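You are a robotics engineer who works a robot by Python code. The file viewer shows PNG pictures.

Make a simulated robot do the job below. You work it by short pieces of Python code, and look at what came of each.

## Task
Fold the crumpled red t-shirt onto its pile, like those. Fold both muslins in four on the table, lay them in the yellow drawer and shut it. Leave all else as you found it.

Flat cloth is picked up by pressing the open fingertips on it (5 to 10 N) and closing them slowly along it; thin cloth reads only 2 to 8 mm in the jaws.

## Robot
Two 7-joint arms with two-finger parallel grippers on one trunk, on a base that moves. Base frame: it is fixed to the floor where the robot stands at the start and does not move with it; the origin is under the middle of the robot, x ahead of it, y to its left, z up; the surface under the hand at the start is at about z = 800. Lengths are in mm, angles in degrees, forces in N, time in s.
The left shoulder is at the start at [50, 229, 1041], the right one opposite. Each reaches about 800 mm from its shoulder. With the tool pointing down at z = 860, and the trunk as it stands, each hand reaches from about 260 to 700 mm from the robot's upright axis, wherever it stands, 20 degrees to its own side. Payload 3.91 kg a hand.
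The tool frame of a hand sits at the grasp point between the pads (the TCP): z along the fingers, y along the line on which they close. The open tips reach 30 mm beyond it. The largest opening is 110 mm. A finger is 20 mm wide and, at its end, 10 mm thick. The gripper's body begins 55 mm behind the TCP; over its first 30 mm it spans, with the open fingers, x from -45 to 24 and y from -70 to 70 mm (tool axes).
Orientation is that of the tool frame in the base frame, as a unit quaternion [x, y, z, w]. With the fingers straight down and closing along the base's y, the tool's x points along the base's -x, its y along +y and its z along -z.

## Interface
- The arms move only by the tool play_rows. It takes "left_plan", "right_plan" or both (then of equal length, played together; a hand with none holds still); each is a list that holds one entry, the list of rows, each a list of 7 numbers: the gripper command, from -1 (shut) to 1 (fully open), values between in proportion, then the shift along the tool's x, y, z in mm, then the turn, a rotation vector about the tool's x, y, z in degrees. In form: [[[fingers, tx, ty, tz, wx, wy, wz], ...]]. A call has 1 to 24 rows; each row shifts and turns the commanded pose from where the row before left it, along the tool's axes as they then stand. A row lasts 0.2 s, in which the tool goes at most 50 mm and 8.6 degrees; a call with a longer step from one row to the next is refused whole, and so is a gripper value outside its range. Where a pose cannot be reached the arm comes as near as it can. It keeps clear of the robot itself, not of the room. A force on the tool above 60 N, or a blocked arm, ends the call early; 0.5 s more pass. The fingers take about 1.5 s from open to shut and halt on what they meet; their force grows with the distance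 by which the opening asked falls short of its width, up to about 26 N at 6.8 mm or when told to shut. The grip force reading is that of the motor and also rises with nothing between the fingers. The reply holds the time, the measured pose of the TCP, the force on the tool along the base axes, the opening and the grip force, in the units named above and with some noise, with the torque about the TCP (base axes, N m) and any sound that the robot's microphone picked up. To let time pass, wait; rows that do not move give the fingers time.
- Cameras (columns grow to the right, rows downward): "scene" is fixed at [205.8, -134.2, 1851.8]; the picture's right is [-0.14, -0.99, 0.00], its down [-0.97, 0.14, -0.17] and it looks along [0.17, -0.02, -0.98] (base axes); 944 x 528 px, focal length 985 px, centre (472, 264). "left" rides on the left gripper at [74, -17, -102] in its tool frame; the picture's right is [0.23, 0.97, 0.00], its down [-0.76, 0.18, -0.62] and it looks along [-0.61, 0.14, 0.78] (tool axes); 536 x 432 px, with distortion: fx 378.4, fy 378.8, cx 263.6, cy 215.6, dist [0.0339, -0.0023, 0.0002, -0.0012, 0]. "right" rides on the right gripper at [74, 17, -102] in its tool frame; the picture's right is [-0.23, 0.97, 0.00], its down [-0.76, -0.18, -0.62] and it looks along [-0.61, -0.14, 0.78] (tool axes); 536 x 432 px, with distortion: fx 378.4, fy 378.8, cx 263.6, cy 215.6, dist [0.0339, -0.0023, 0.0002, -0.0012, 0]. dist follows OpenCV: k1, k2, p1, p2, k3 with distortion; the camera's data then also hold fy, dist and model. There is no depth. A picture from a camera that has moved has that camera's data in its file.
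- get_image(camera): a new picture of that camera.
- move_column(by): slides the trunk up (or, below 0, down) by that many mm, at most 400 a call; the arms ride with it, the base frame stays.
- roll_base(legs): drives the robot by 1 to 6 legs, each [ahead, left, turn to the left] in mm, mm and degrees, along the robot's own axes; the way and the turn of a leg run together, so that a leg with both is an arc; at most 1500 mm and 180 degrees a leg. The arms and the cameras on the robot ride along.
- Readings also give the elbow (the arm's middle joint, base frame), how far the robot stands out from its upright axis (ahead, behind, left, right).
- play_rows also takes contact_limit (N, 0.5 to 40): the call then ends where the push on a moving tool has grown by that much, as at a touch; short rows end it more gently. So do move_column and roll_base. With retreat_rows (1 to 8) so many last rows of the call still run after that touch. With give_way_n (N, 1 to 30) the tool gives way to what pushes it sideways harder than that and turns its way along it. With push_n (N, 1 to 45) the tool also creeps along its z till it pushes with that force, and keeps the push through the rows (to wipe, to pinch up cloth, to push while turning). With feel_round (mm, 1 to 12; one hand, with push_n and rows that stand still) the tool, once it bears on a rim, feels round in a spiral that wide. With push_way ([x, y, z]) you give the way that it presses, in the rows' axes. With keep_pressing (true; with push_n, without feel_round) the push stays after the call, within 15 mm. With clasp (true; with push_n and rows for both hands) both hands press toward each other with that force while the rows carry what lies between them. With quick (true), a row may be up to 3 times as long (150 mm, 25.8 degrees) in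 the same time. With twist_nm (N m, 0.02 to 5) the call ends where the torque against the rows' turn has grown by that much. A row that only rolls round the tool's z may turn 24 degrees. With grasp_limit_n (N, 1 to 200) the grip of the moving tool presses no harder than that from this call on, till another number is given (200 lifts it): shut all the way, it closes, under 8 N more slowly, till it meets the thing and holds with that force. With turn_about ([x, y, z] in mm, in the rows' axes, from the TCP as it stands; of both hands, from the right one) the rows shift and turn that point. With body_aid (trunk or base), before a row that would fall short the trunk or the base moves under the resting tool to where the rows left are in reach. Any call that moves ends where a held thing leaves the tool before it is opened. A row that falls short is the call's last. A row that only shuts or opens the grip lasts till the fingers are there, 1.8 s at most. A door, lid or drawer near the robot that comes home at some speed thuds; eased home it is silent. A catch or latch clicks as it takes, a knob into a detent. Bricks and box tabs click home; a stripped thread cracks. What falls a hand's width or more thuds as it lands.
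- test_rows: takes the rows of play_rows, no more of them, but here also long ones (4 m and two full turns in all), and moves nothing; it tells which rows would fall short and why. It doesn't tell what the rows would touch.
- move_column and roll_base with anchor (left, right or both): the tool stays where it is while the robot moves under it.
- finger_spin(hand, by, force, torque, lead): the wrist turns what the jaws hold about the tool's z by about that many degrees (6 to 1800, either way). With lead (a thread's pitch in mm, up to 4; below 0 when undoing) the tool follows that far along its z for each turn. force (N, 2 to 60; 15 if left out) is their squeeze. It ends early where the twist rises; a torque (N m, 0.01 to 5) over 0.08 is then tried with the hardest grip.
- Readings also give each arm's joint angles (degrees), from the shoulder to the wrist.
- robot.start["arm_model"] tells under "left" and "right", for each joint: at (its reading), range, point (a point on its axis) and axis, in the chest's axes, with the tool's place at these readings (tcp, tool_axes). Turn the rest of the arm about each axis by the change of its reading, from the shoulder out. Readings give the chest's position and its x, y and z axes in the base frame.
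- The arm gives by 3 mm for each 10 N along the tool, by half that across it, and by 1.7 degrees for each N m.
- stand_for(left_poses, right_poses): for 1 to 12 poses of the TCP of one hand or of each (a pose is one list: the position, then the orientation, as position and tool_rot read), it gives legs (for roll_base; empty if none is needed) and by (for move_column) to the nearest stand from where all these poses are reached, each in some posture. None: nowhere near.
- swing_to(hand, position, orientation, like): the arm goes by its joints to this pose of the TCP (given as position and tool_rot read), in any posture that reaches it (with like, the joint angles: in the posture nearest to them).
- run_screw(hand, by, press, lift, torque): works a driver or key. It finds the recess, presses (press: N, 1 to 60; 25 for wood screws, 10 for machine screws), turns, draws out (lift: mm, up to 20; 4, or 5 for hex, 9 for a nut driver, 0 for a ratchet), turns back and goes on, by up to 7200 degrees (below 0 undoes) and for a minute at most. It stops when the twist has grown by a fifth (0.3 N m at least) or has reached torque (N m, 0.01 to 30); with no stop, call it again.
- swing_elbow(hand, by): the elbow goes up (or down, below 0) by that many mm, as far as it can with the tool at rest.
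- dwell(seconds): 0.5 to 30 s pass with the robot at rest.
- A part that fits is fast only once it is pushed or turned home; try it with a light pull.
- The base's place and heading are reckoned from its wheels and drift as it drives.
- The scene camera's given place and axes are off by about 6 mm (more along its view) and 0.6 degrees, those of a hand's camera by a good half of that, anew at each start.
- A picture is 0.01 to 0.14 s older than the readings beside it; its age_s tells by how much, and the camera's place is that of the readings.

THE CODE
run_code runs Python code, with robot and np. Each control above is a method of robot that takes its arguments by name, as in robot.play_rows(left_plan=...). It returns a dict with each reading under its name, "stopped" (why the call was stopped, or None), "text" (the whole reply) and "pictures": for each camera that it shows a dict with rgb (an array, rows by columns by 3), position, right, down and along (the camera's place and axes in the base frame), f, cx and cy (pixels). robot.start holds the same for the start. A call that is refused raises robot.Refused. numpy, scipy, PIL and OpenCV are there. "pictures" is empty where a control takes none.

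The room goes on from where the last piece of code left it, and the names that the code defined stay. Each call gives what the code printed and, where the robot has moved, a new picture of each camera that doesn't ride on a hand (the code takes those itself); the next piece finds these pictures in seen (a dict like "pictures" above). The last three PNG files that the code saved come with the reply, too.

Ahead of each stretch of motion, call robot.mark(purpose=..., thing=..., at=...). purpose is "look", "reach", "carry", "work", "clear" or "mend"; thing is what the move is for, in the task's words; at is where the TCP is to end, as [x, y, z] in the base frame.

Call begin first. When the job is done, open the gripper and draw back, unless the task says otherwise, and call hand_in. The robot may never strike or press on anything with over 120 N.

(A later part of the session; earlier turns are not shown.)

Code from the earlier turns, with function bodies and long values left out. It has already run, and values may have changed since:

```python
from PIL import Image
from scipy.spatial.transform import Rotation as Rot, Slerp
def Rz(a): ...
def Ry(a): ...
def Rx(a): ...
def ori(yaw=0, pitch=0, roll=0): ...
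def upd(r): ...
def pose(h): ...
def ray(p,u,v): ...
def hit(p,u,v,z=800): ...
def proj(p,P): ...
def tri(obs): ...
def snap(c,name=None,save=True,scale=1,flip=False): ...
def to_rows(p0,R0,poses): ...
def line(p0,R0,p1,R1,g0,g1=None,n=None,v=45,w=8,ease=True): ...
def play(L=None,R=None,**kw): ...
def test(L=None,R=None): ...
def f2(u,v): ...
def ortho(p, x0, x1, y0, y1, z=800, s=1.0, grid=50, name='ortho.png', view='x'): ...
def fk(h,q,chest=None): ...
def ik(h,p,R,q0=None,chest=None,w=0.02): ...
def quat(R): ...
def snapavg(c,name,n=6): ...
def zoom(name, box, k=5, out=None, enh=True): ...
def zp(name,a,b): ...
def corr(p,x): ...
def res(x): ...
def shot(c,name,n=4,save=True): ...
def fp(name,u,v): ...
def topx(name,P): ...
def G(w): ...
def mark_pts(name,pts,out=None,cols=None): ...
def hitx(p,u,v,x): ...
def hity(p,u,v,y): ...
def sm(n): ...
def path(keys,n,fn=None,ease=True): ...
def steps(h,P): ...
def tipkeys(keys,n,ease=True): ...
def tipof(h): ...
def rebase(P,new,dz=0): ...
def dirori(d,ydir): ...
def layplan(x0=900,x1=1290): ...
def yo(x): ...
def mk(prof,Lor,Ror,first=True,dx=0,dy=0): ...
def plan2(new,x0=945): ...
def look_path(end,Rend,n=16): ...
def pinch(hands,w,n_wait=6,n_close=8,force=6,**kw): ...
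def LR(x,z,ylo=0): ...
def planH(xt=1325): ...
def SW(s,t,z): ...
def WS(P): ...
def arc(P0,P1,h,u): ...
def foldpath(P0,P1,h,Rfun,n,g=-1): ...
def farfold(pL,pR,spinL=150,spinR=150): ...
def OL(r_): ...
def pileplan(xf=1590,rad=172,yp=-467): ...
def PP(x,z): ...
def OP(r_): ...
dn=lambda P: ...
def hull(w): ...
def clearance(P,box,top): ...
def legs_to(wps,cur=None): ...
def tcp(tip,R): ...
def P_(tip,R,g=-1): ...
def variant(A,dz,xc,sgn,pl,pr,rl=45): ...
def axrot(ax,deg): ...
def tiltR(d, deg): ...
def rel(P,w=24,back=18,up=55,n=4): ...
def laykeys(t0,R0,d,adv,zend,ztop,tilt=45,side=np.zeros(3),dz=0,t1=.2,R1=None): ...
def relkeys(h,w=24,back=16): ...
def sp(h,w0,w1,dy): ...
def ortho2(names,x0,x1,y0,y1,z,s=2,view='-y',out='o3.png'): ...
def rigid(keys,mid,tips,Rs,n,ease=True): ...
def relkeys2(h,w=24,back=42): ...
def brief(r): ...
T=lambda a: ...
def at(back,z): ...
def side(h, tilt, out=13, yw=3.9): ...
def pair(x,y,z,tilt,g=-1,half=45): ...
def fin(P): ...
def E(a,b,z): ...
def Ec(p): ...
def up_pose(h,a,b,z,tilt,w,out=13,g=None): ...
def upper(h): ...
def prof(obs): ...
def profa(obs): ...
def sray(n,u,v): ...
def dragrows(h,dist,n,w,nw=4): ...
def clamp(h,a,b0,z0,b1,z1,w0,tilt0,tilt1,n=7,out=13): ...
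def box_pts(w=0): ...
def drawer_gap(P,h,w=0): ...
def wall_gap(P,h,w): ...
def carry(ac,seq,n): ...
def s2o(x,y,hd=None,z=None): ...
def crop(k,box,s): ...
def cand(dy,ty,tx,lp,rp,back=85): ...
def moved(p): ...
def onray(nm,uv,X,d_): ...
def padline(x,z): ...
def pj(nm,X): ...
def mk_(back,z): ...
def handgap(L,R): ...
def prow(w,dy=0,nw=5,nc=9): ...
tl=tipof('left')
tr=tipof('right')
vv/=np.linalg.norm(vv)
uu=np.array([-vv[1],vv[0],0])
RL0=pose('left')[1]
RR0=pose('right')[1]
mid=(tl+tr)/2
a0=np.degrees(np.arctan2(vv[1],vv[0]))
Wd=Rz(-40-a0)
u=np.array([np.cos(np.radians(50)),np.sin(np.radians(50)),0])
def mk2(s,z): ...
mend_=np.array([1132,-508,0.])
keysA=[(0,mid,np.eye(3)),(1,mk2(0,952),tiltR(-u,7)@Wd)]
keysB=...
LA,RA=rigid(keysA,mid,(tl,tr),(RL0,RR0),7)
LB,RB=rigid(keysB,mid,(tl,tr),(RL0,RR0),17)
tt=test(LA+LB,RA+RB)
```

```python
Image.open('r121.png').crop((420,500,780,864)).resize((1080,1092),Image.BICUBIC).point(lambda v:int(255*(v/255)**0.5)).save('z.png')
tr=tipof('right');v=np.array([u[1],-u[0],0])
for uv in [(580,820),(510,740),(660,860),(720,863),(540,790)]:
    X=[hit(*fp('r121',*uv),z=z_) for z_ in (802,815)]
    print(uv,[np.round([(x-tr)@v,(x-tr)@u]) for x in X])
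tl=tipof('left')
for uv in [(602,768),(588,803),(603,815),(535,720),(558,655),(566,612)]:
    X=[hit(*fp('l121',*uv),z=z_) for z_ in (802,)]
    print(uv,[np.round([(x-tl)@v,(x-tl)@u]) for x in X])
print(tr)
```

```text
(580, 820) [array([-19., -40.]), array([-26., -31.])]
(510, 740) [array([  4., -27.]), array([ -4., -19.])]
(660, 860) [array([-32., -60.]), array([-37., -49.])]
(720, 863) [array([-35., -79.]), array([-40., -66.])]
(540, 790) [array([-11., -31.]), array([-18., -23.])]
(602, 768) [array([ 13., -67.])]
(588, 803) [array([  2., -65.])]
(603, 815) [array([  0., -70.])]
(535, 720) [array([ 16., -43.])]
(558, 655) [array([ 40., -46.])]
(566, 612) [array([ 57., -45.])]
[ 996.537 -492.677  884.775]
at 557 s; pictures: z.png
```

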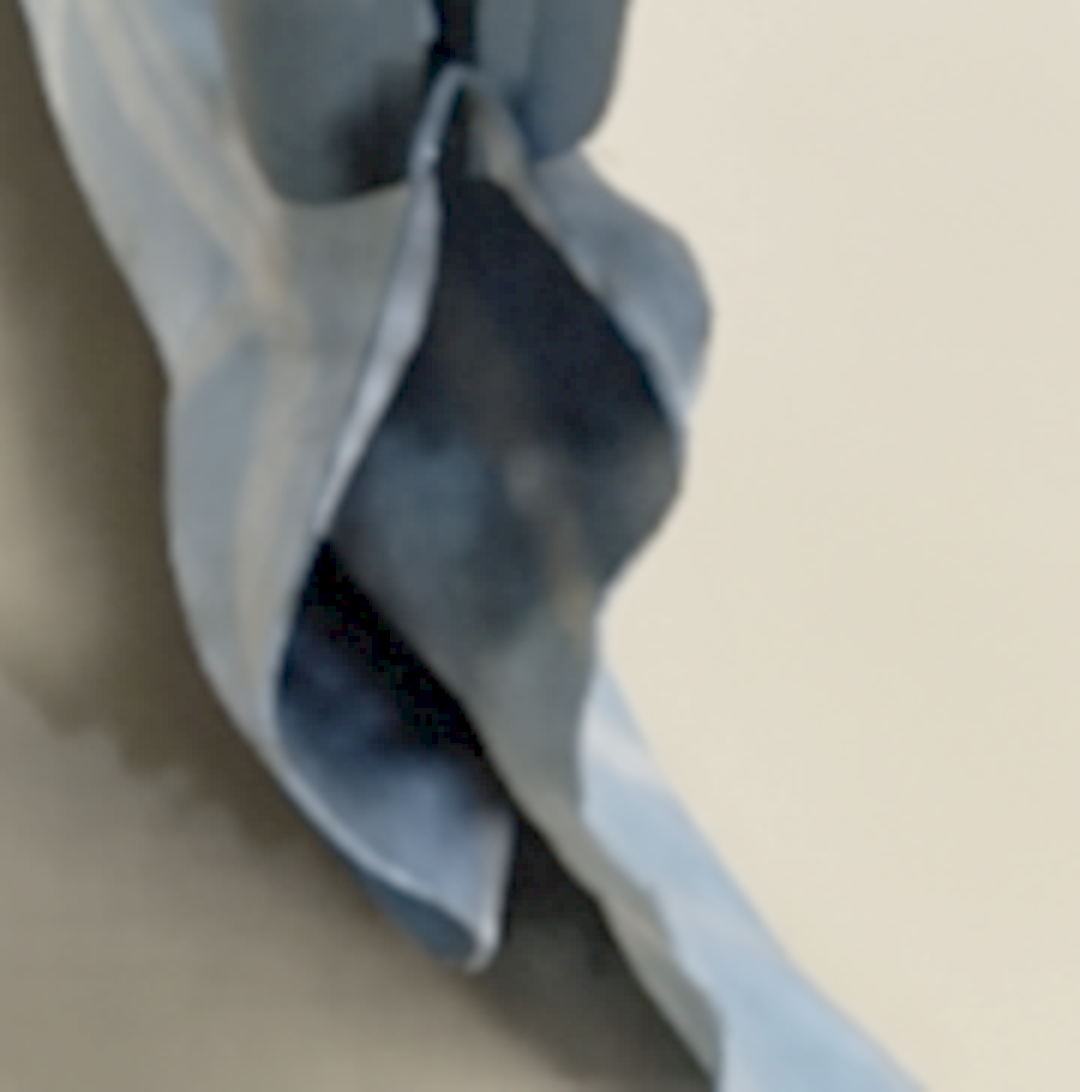

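```python
tl=tipof('left');tr=tipof('right');mid=(tl+tr)/2
Wcur=tiltR(-u,0)
# upright reference orientations for a crease at -40 deg
RLu=Wd@RL0;RRu=Wd@RR0
Wnow=pose('left')[1]@RLu.T;print(np.degrees(Rot.from_matrix(Wnow).magnitude()))
vv=np.array([np.cos(np.radians(-40)),np.sin(np.radians(-40)),0]);half=np.linalg.norm(tl-tr)/2;print(half)
def revlay(c,me,tilt,run=165):
    d=np.array([np.cos(np.radians(c-90)),np.sin(np.radians(c-90)),0]);Wc=Rz(c+40);me=np.array([me[0],me[1],0.])
    m=lambda s,z: me+d*(s-run)+[0,0,z]
    A=[(0,mid,Wnow),(0.4,mid+[4,4,58],tiltR(-u,14)@Rz((c+40)*0.1)),(1,m(0,950),Wc)]
    B=[(0,m(0,950),Wc),(0.16,m(20,926),tiltR(-d,4)@Wc),(0.40,m(66,904),tiltR(-d,tilt*.4)@Wc),(0.66,m(108,864),tiltR(-d,tilt*.7)@Wc),(0.92,m(run-13,822),tiltR(-d,tilt*.95)@Wc),(1,m(run,814),tiltR(-d,tilt)@Wc)]
    z0=np.zeros(3)
    LA,RA=rigid(A,z0,(vv*half,-vv*half),(RLu,RRu),10);LB,RB=rigid(B,z0,(vv*half,-vv*half),(RLu,RRu),14)
    return LA+LB,RA+RB,d
for c,me,ti in [(-90,(1090,-545),35),(-90,(1090,-545),28),(-80,(1090,-550),28),(-70,(1090,-550),25),(-100,(1090,-535),35)]:
    L,R,d=revlay(c,me,ti);print(c,me,ti,steps('left',L),test(L,R))
```

```text
28.289843057502726
113.93055328934442
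-90 (1090, -545) 35 (np.float64(23.1), np.float64(9.3)) every row is in reach
-90 (1090, -545) 28 (np.float64(23.1), np.float64(9.3)) every row is in reach
-80 (1090, -550) 28 (np.float64(26.7), np.float64(7.6)) every row is in reach
-70 (1090, -550) 25 (np.float64(30.7), np.float64(6.0)) every row is in reach
-100 (1090, -535) 35 (np.float64(21.2), np.float64(11.0)) every row is in reach
at 557 s; pictures: scene
```

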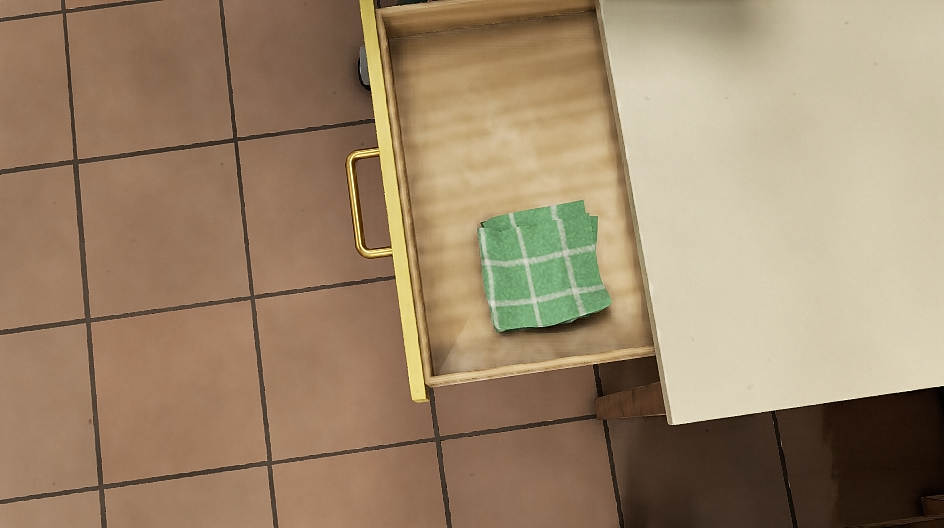

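```python
c=-86;tilt=38;run=170
d=np.array([np.cos(np.radians(c-90)),np.sin(np.radians(c-90)),0]);Wc=Rz(c+40);me=np.array([1080,-548,0.])
m=lambda s,z: me+d*(s-run)+[0,0,z]
A=[(0,mid,Wnow),(0.33,mid+[8,6,58],tiltR(-u,16)@Rz(-4)),(0.66,(mid+m(0,950))/2*[1,1,0]+[6,6,956],tiltR(-u,6)@Rz(-24)),(1,m(0,950),Wc)]
B=[(0,m(0,950),Wc),(0.16,m(20,926),tiltR(-d,4)@Wc),(0.40,m(68,904),tiltR(-d,tilt*.4)@Wc),(0.66,m(110,864),tiltR(-d,tilt*.7)@Wc),(0.92,m(run-15,822),tiltR(-d,tilt*.95)@Wc),(1,m(run,815),tiltR(-d,tilt)@Wc)]
z0=np.zeros(3)
LA,RA=rigid(A,z0,(vv*half,-vv*half),(RLu,RRu),12);LB,RB=rigid(B,z0,(vv*half,-vv*half),(RLu,RRu),15)
print(steps('left',LA+LB),steps('right',RA+RB));tt=test(LA[1::2]+LB,RA[1::2]+RB);print(tt)
print([round(np.linalg.norm(a[0]-b[0])) for a,b in zip(LA+LB,RA+RB)])
if 'every row' in tt:
    robot.mark(purpose='mend',thing='blue muslin (first fold, lay down the other way)',at=[float(v) for v in LB[-1][0]])
    r=play(LA,RA);brief(r)
    shot('left','l122');shot('right','r122')
```

```text
(np.float64(19.6), np.float64(6.5)) (np.float64(42.5), np.float64(6.5))
left hand would fall short: row 20, 21 (row 20: joint 2 at its end (1 is at the shoulder); short by 13.0 mm and 2.0 degrees; the last pose is in reach with the trunk moved by -100.0 mm; with body_aid the robot looks for a place from which the rows are in reach)
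[228, 228, 228, 228, 228, 228, 229, 228, 227, 227, 228, 228, 228, 228, 228, 228, 228, 228, 228, 228, 228, 228, 228, 228, 228, 228, 228]
at 557 s; pictures: scene
```

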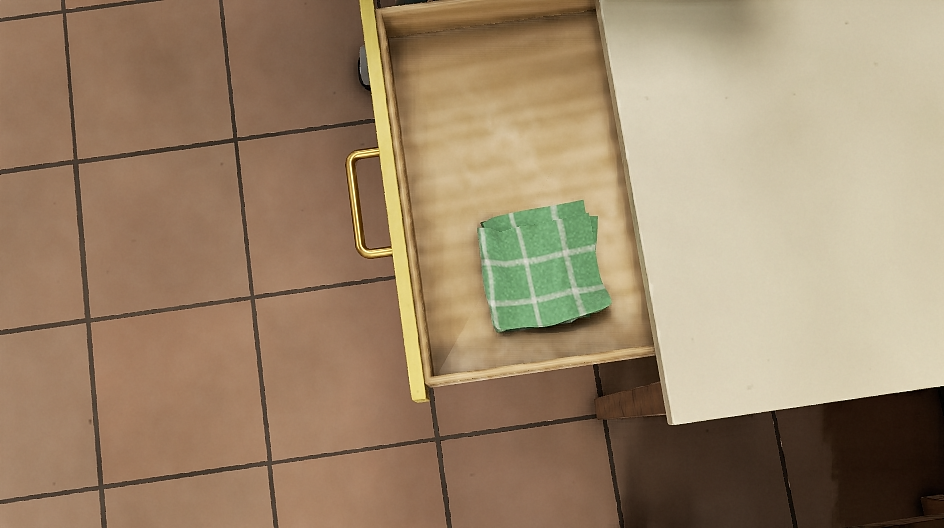

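```python
c=-90;tilt=35;run=170
d=np.array([np.cos(np.radians(c-90)),np.sin(np.radians(c-90)),0]);Wc=Rz(c+40);me=np.array([1095,-540,0.])
A=[(0,mid,Wnow),(0.33,mid+[8,6,58],tiltR(-u,16)@Rz(-4)),(0.66,(mid+m(0,950))/2*[1,1,0]+[6,6,956],tiltR(-u,6)@Rz(-26)),(1,m(0,950),Wc)]
B=[(0,m(0,950),Wc),(0.16,m(20,926),tiltR(-d,4)@Wc),(0.40,m(68,904),tiltR(-d,tilt*.4)@Wc),(0.66,m(110,864),tiltR(-d,tilt*.7)@Wc),(0.92,m(run-15,822),tiltR(-d,tilt*.95)@Wc),(1,m(run,814),tiltR(-d,tilt)@Wc)]
LA,RA=rigid(A,z0,(vv*half,-vv*half),(RLu,RRu),14);LB,RB=rigid(B,z0,(vv*half,-vv*half),(RLu,RRu),15)
print(steps('left',LA+LB),steps('right',RA+RB));tt=test(LA[1::2]+LB,RA[1::2]+RB);print(tt)
if 'every row' in tt:
    robot.mark(purpose='mend',thing='blue muslin (first fold, lay down the other way)',at=[float(v) for v in LB[-1][0]])
    r=play(LA,RA);brief(r)
    shot('left','l122');shot('right','r122')
```

```text
(np.float64(19.4), np.float64(5.9)) (np.float64(39.3), np.float64(5.9))
every row is in reach
t=559.9 stopped=None
 left: p=[1265.5, -647.7, 978.9] F=[0.4, 0.3, 0.1] w=2.1 gf=25.7 J=[99.6, 33.5, -109.0, 82.7, 92.5, -68.5, 42.8]
 right: p=[1265.4, -418.9, 978.3] F=[0.0, 0.0, -0.2] w=1.9 gf=26.2 J=[79.7, -21.7, -86.0, 77.8, 66.9, -99.0, 107.4]
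 base=[1041.2, -93.9, -85.0] chest=[1040.2, -95.9, 1187.8] {'stops so far': 1}
at 560 s; pictures: scene, l122.png, r122.png
```

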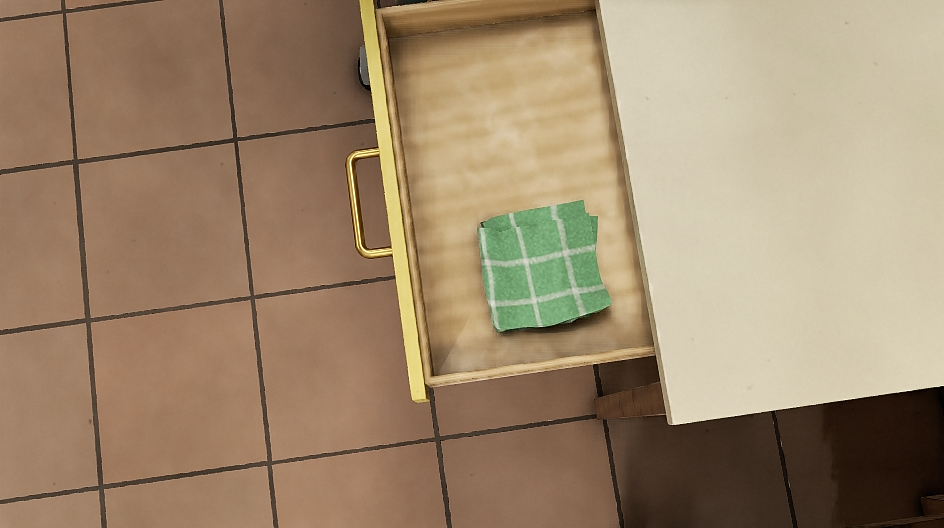

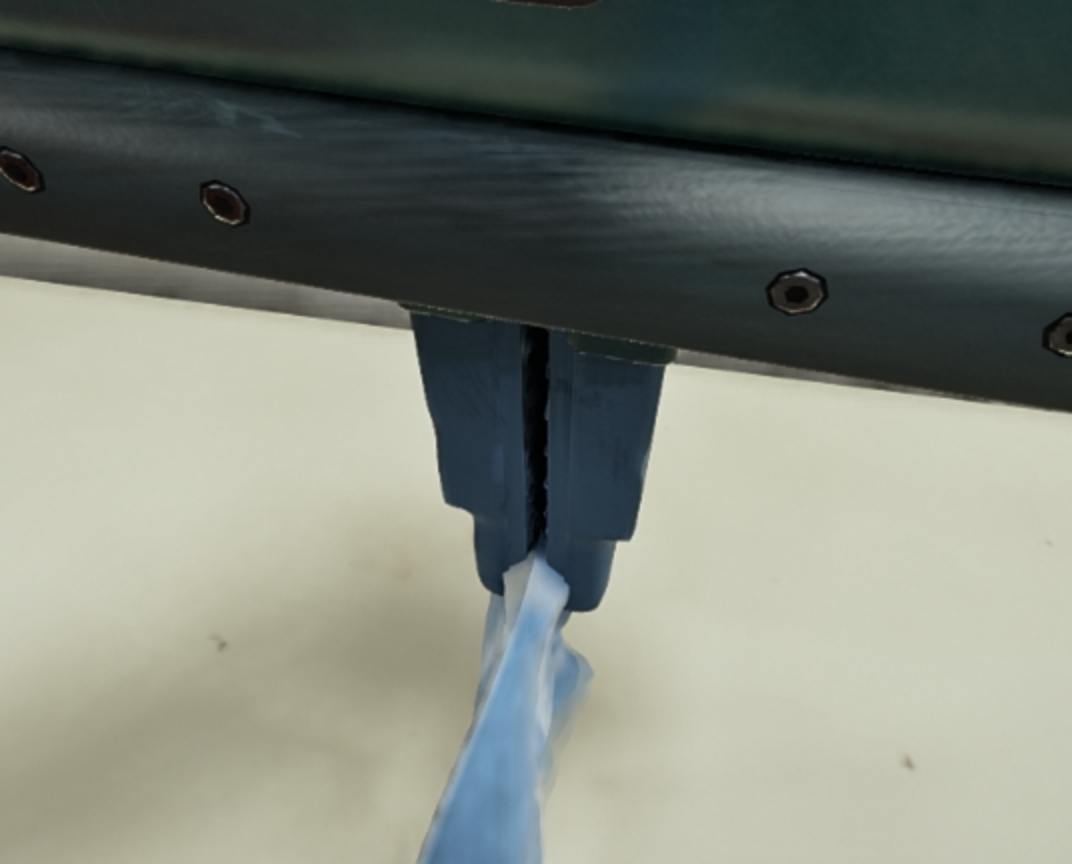

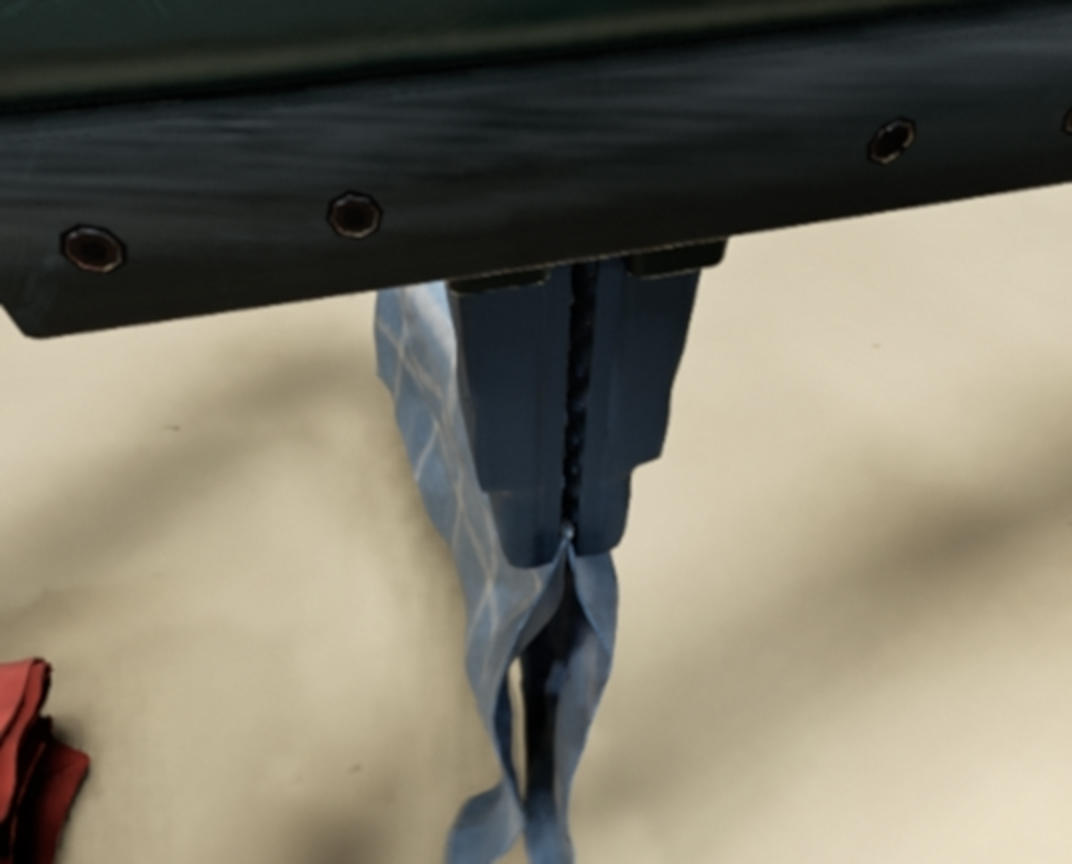

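```python
r=play(LB[:9],RB[:9]);brief(r)
shot('left','l123');shot('right','r123')
```

```text
t=563.2 stopped=None
 left: p=[1152.7, -647.3, 898.9] F=[-0.4, 0.7, 0.1] w=2.1 gf=26.3 J=[93.4, 2.5, -119.8, 66.7, 83.5, -76.9, 58.8]
 right: p=[1151.1, -419.7, 899.4] F=[-0.1, 0.4, -0.1] w=2.1 gf=26.3 J=[67.1, 13.0, -92.8, 115.2, 47.9, -75.9, 116.4]
 base=[1041.2, -93.9, -85.0] chest=[1040.5, -95.8, 1187.6] {'stops so far': 1}
at 563 s; pictures: scene, l123.png, r123.png
```

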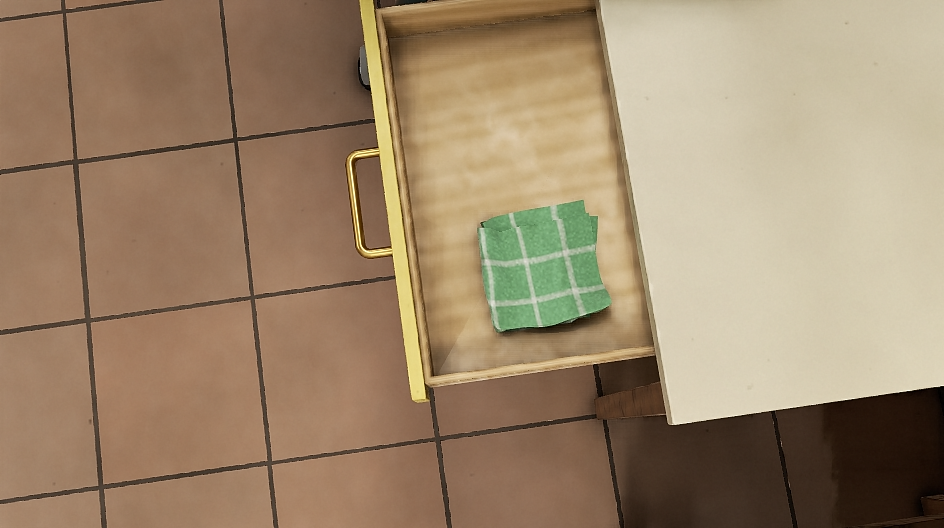

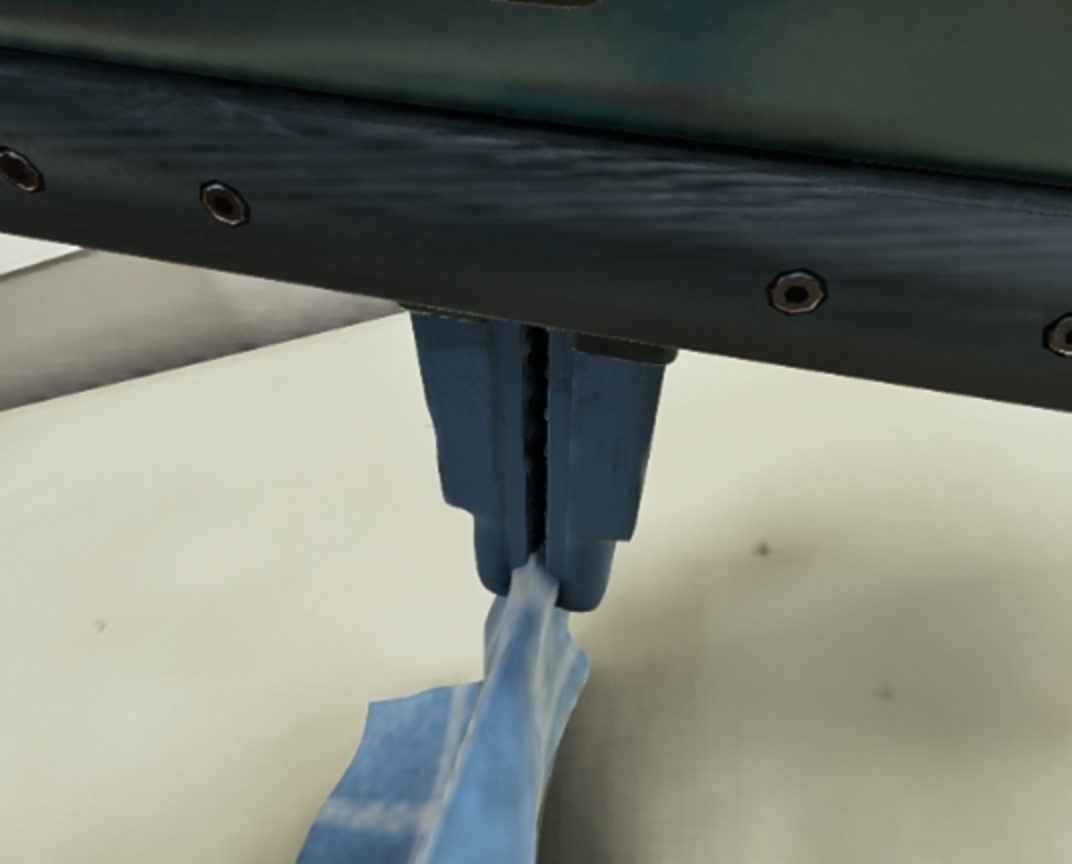

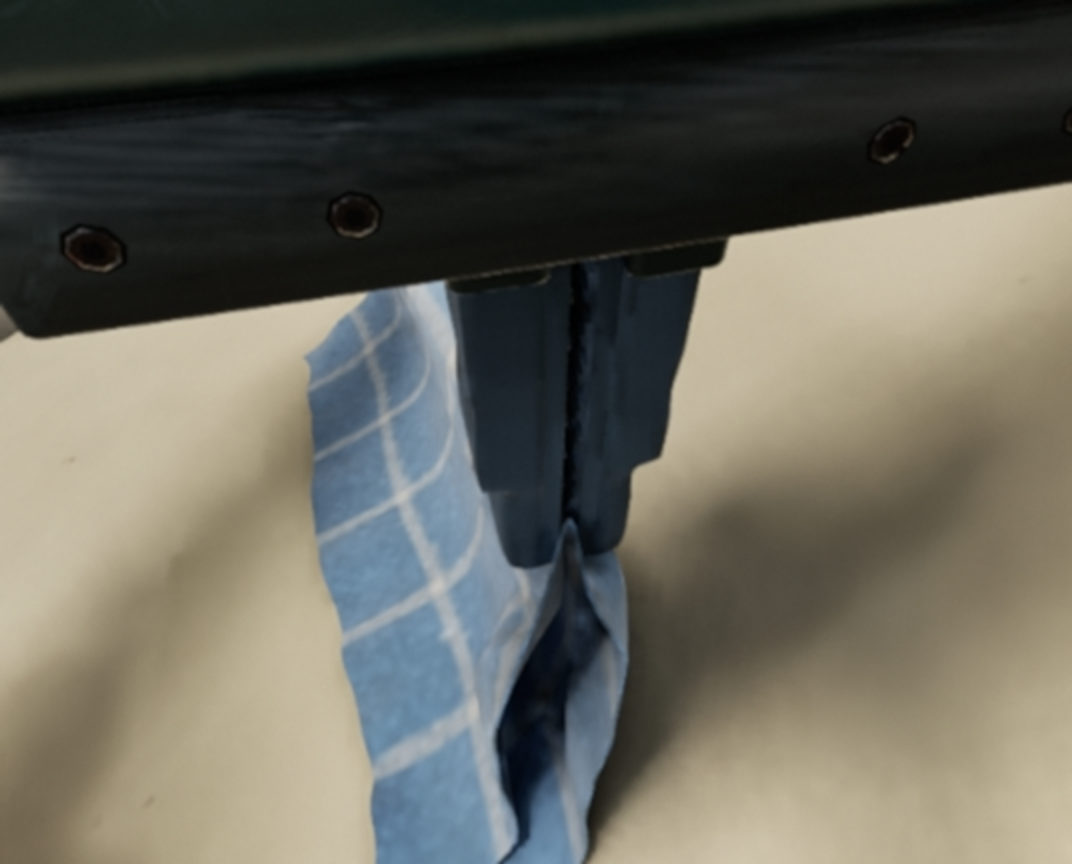

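```python
r=play(LB[9:],RB[9:]);brief(r)
shot('left','l124');shot('right','r124')
ortho2(['l124','r124'],1040,1280,-720,-380,803,s=2.5)
print(tipof('left'),tipof('right'))
```

```text
t=565.0 stopped=None
 left: p=[1078.1, -647.8, 838.4] F=[-0.2, 0.3, 0.0] w=2.1 gf=26.2 J=[74.9, -22.4, -118.8, 28.1, 72.4, -85.6, 49.1]
 right: p=[1079.1, -419.1, 836.9] F=[0.4, -0.2, 0.3] w=2.1 gf=26.5 J=[55.1, 34.4, -96.8, 122.1, 30.7, -52.7, 113.8]
 base=[1041.3, -93.9, -85.0] chest=[1040.4, -96.0, 1187.8] {'stops so far': 1}
[1094.541 -653.642  813.996] [1095.709 -425.642  812.789]
at 565 s; pictures: scene, l124.png, r124.png, o3.png
```

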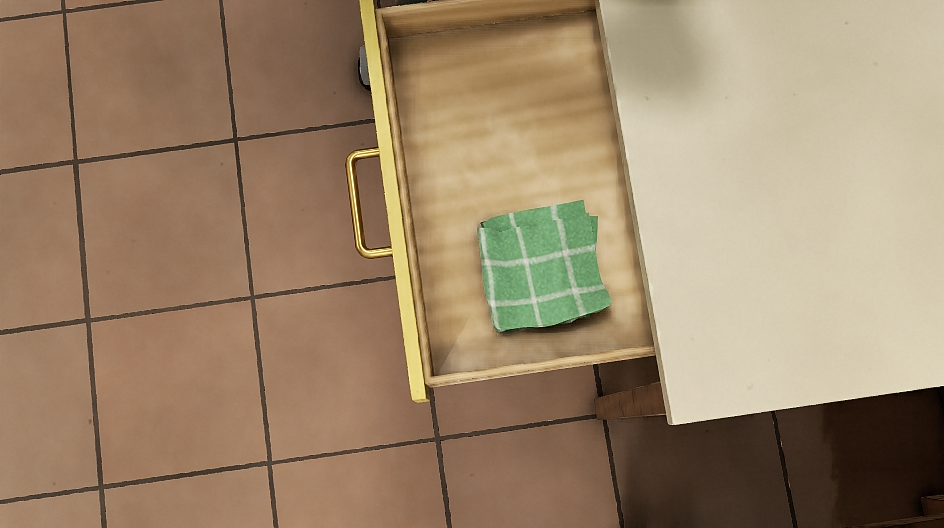

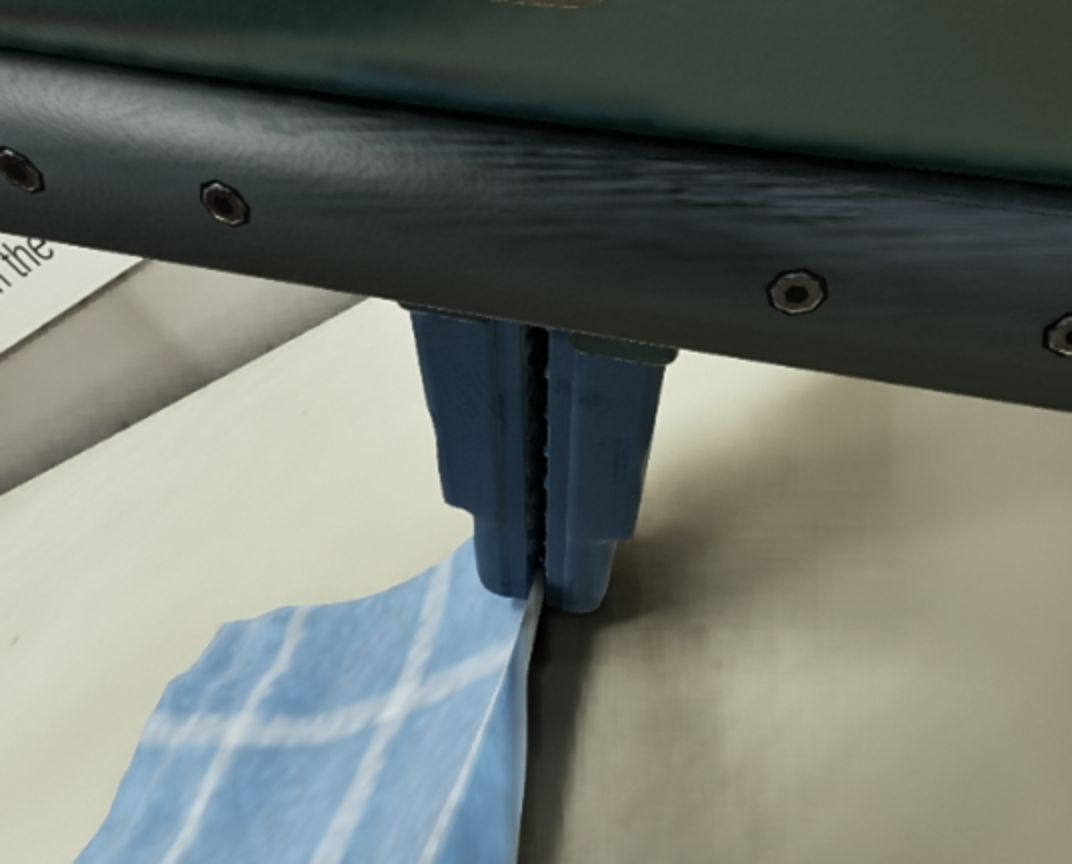

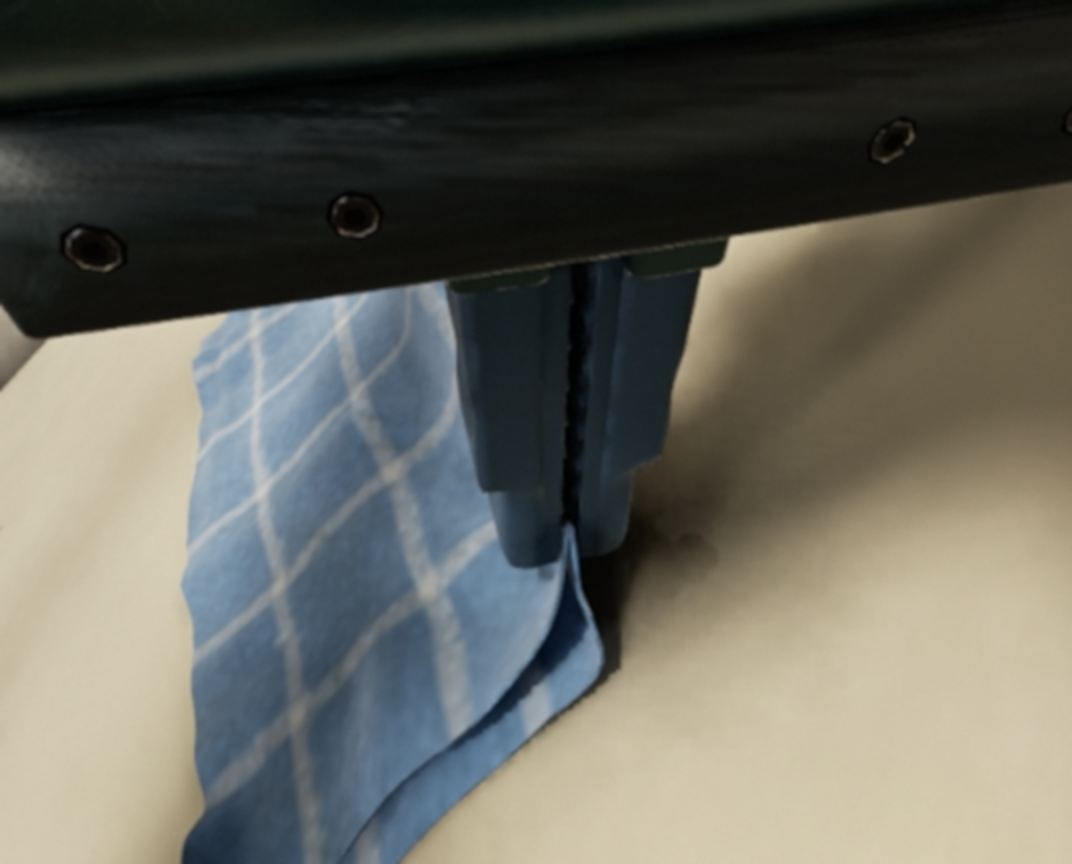

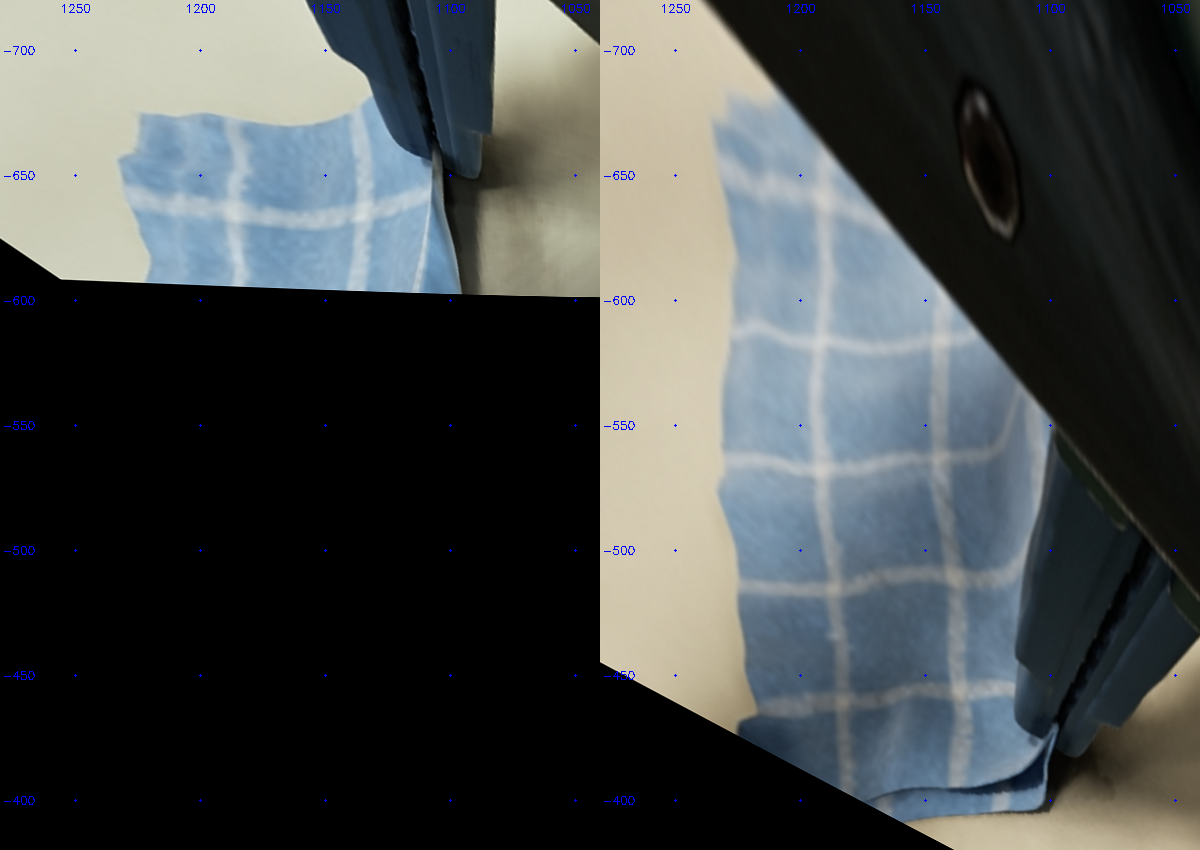

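```python
tl=tipof('left');tr=tipof('right');RLa=pose('left')[1];RRa=pose('right')[1]
RL2=ori(180,8);RR2=ori(0,18)
Lpre=np.array([1196,-537,872.]);Rpre=np.array([1098,-537,872.])
KL=[(0,tl,RLa,G(22)),(0.2,tl+[-16,2,30],tiltR(-d,-8)@RLa,G(26)),(0.42,np.array([1120,-655,882.]),ori(255,6),G(50)),(0.75,np.array([1200,-600,884.]),ori(208,8),G(66)),(1,Lpre,RL2,G(66))]
KR=[(0,tr,RRa,G(22)),(0.2,tr+[-16,2,30],tiltR(-d,-6)@RRa,G(26)),(0.42,np.array([1062,-432,880.]),tiltR(-d,20)@ori(-72,8),G(50)),(0.75,np.array([1065,-485,882.]),tiltR(-d,10)@ori(-28,8),G(66)),(1,Rpre,RR2,G(66))]
L=[P_(tl+[0,0,1],RLa,G(22))]+tipkeys(KL,21);R=[P_(tr+[0,0,2],RRa,G(22))]+tipkeys(KR,21)
print(steps('left',L),steps('right',R),test(L,R));print(handgap(L,R))
print(handgap([P_(np.array([1189,-537,805.]),RL2,G(66))],[P_(np.array([1110,-537,805.]),RR2,G(66))]))
print([c_[1] for c_ in clearance(L[:4]+R[:4],(0,1,0,1),0)])
```

```text
(np.float64(19.2), np.float64(7.3)) (np.float64(14.6), np.float64(7.0)) every row is in reach
[79, 80, 80, 80, 79, 79, 76, 78, 83, 94, 102, 112, 115, 112, 96, 83, 72, 62, 55, 51, 49, 49]
[30]
[1, 3, 9, 17, 0, 1, 7, 15]
at 565 s; pictures: scene
```

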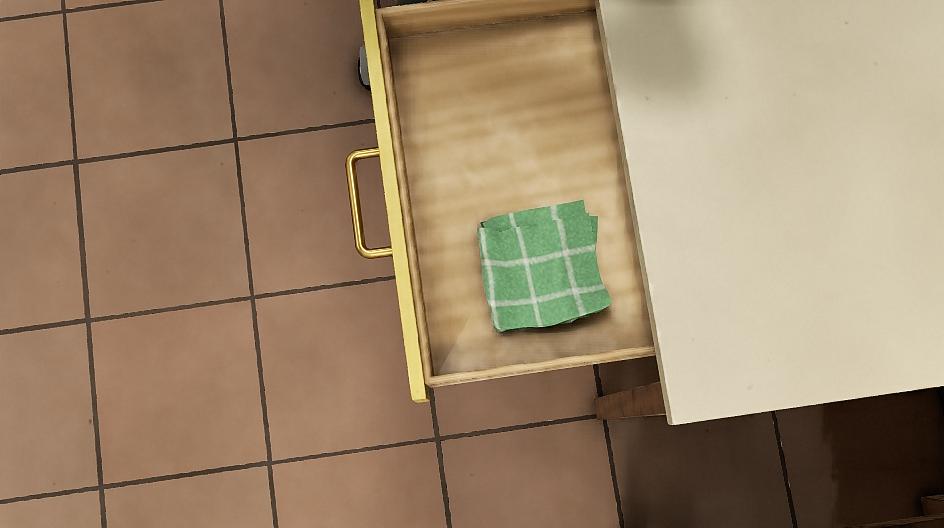

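```python
L[0]=P_(tl+[0,0,2],RLa,G(22));R[0]=P_(tr+[0,0,3],RRa,G(22))
robot.mark(purpose='mend',thing='blue muslin (second fold, over the middle line)',at=[float(v) for v in L[-1][0]])
r=play(L,R);brief(r)
shot('left','l125');shot('right','r125')
ortho2(['l125','r125'],1040,1270,-710,-370,804,s=2.6)
```

```text
t=569.8 stopped=None
 left: p=[1200.4, -537.6, 903.2] F=[0.2, 0.0, -0.1] w=65.7 gf=0.1 J=[85.3, 36.9, -101.0, 99.3, 88.4, -70.7, -32.9]
 right: p=[1088.1, -537.9, 900.6] F=[0.0, 0.2, 0.0] w=65.1 gf=0.1 J=[84.6, 21.4, -102.0, 94.7, 87.8, -59.1, -11.8]
 base=[1041.2, -93.9, -85.0] chest=[1040.4, -95.9, 1185.1] {'stops so far': 1}
at 570 s; pictures: scene, l125.png, r125.png, o3.png
```

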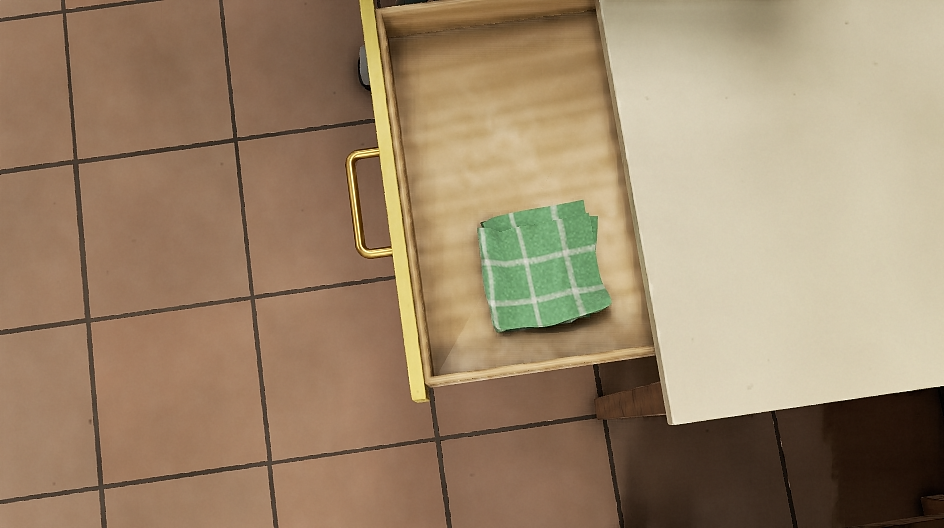

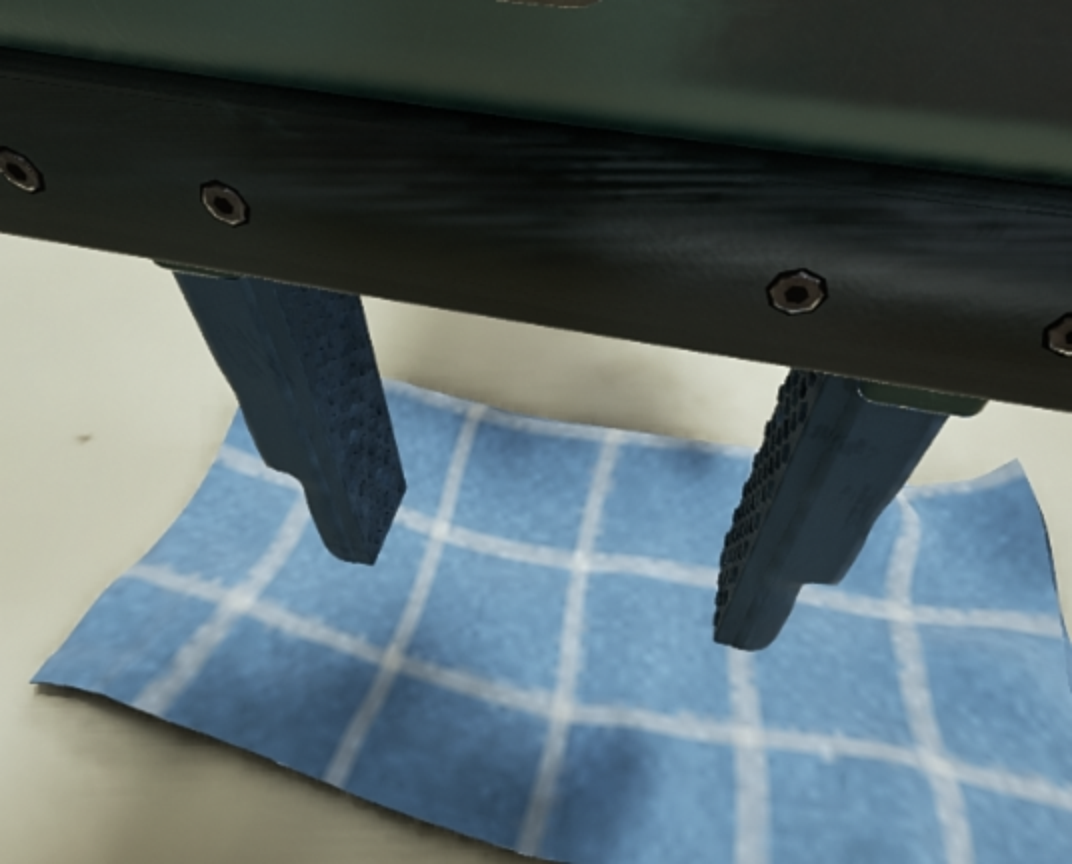

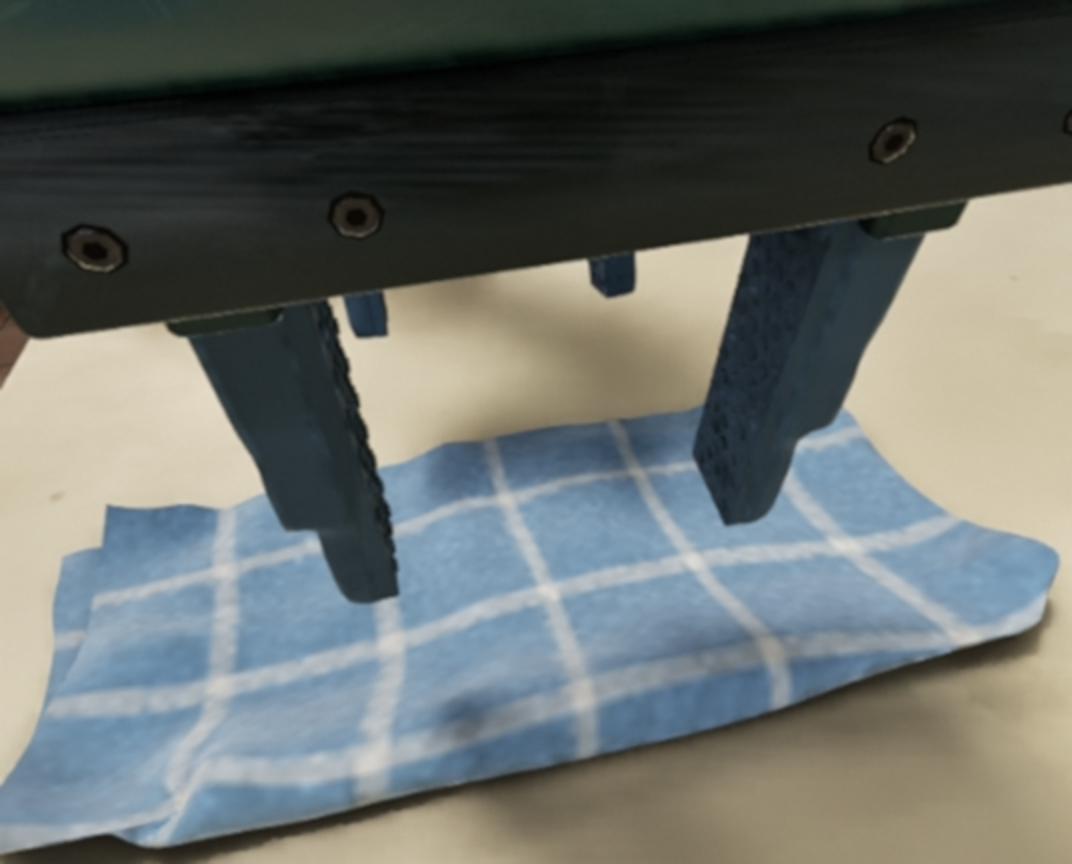

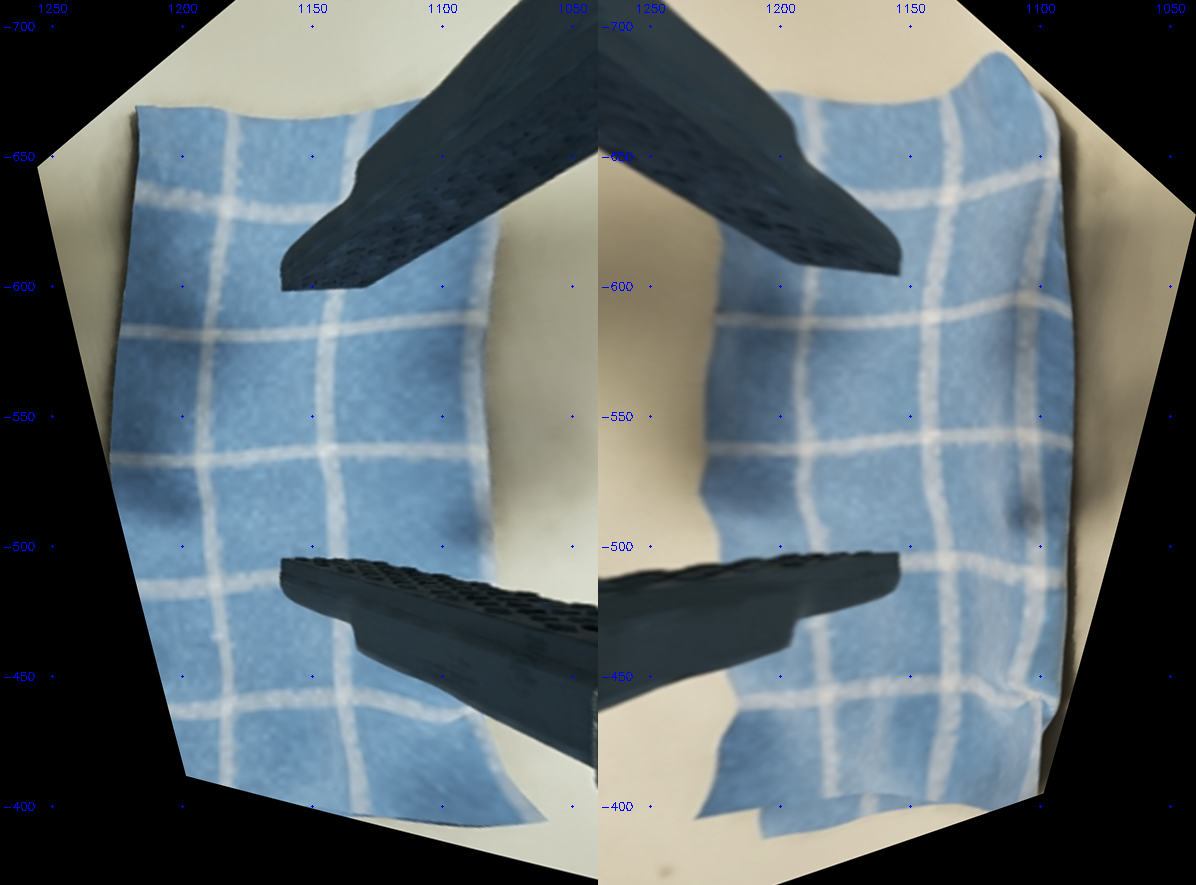

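```python
tl=tipof('left');tr=tipof('right')
RL2=ori(181,8);RR2=ori(1,18)
lp=np.array([1187,-535.3,812.]);rp=np.array([1111,-541,815.])
L=tipkeys([(0,tl,pose('left')[1],G(66)),(1,lp,RL2,G(66))],4);R=tipkeys([(0,tr,pose('right')[1],G(66)),(1,rp,RR2,G(66))],4)
print(handgap(L,R))
robot.mark(purpose='mend',thing='blue muslin (second fold, pinch both layers)',at=[float(v) for v in L[-1][0]])
r=play(L,R)
M0={h:np.array(r[h+'_moment']) for h in('left','right')};F0={h:np.array(r[h+'_wrist_force']) for h in('left','right')}
hold=[[G(66),0,0,0,0,0,0]]*6
r=upd(robot.play_rows(left_plan=[hold],right_plan=[hold],push_n=9));brief(r)
def bal(r):
    out={}
    for h in('left','right'):
        Rn=pose(h)[1];M=Rn.T@(np.array(r[h+'_moment'])-M0[h]);F=Rn.T@(np.array(r[h+'_wrist_force'])-F0[h])
        out[h]=(M[0]+0.030*F[1])/F[2]*1000
        print(h,'M',M,'F',F,'centre of pressure y',round(out[h],1),'tip',tipof(h),'roll',Rn[2,1])
    return out
bal(r)
shot('left','l126');shot('right','r126')
```

```text
[44, 38, 33, 28]
t=572.6 stopped=None
 left: p=[1189.5, -535.4, 832.6] F=[1.6, 0.5, 8.7] w=65.7 gf=0.1 J=[77.0, 33.0, -103.7, 93.4, 81.7, -63.5, -31.9]
 right: p=[1106.7, -542.1, 833.3] F=[-2.1, 0.9, 10.1] w=65.1 gf=0.1 J=[76.4, 15.9, -104.5, 85.0, 82.7, -53.2, -15.7]
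 base=[1041.2, -93.9, -85.0] chest=[1040.0, -94.6, 1190.9] {'left_mean force': [1.18, 0.42, 5.04], 'right_mean force': [-0.65, 0.28, 3.98], 'stops so far': 1}
left M [ 0.108  0.072 -0.015] F [ 0.474 -0.085 -8.95 ] centre of pressure y -11.8 tip [1185.372 -535.429  802.885] roll -0.000965214315547145
right M [-0.024  0.08  -0.003] F [-0.94   0.673 -9.806] centre of pressure y 0.4 tip [1116.121 -542.123  804.818] roll -0.0071311805065059014
at 573 s; pictures: scene, l126.png, r126.png
```

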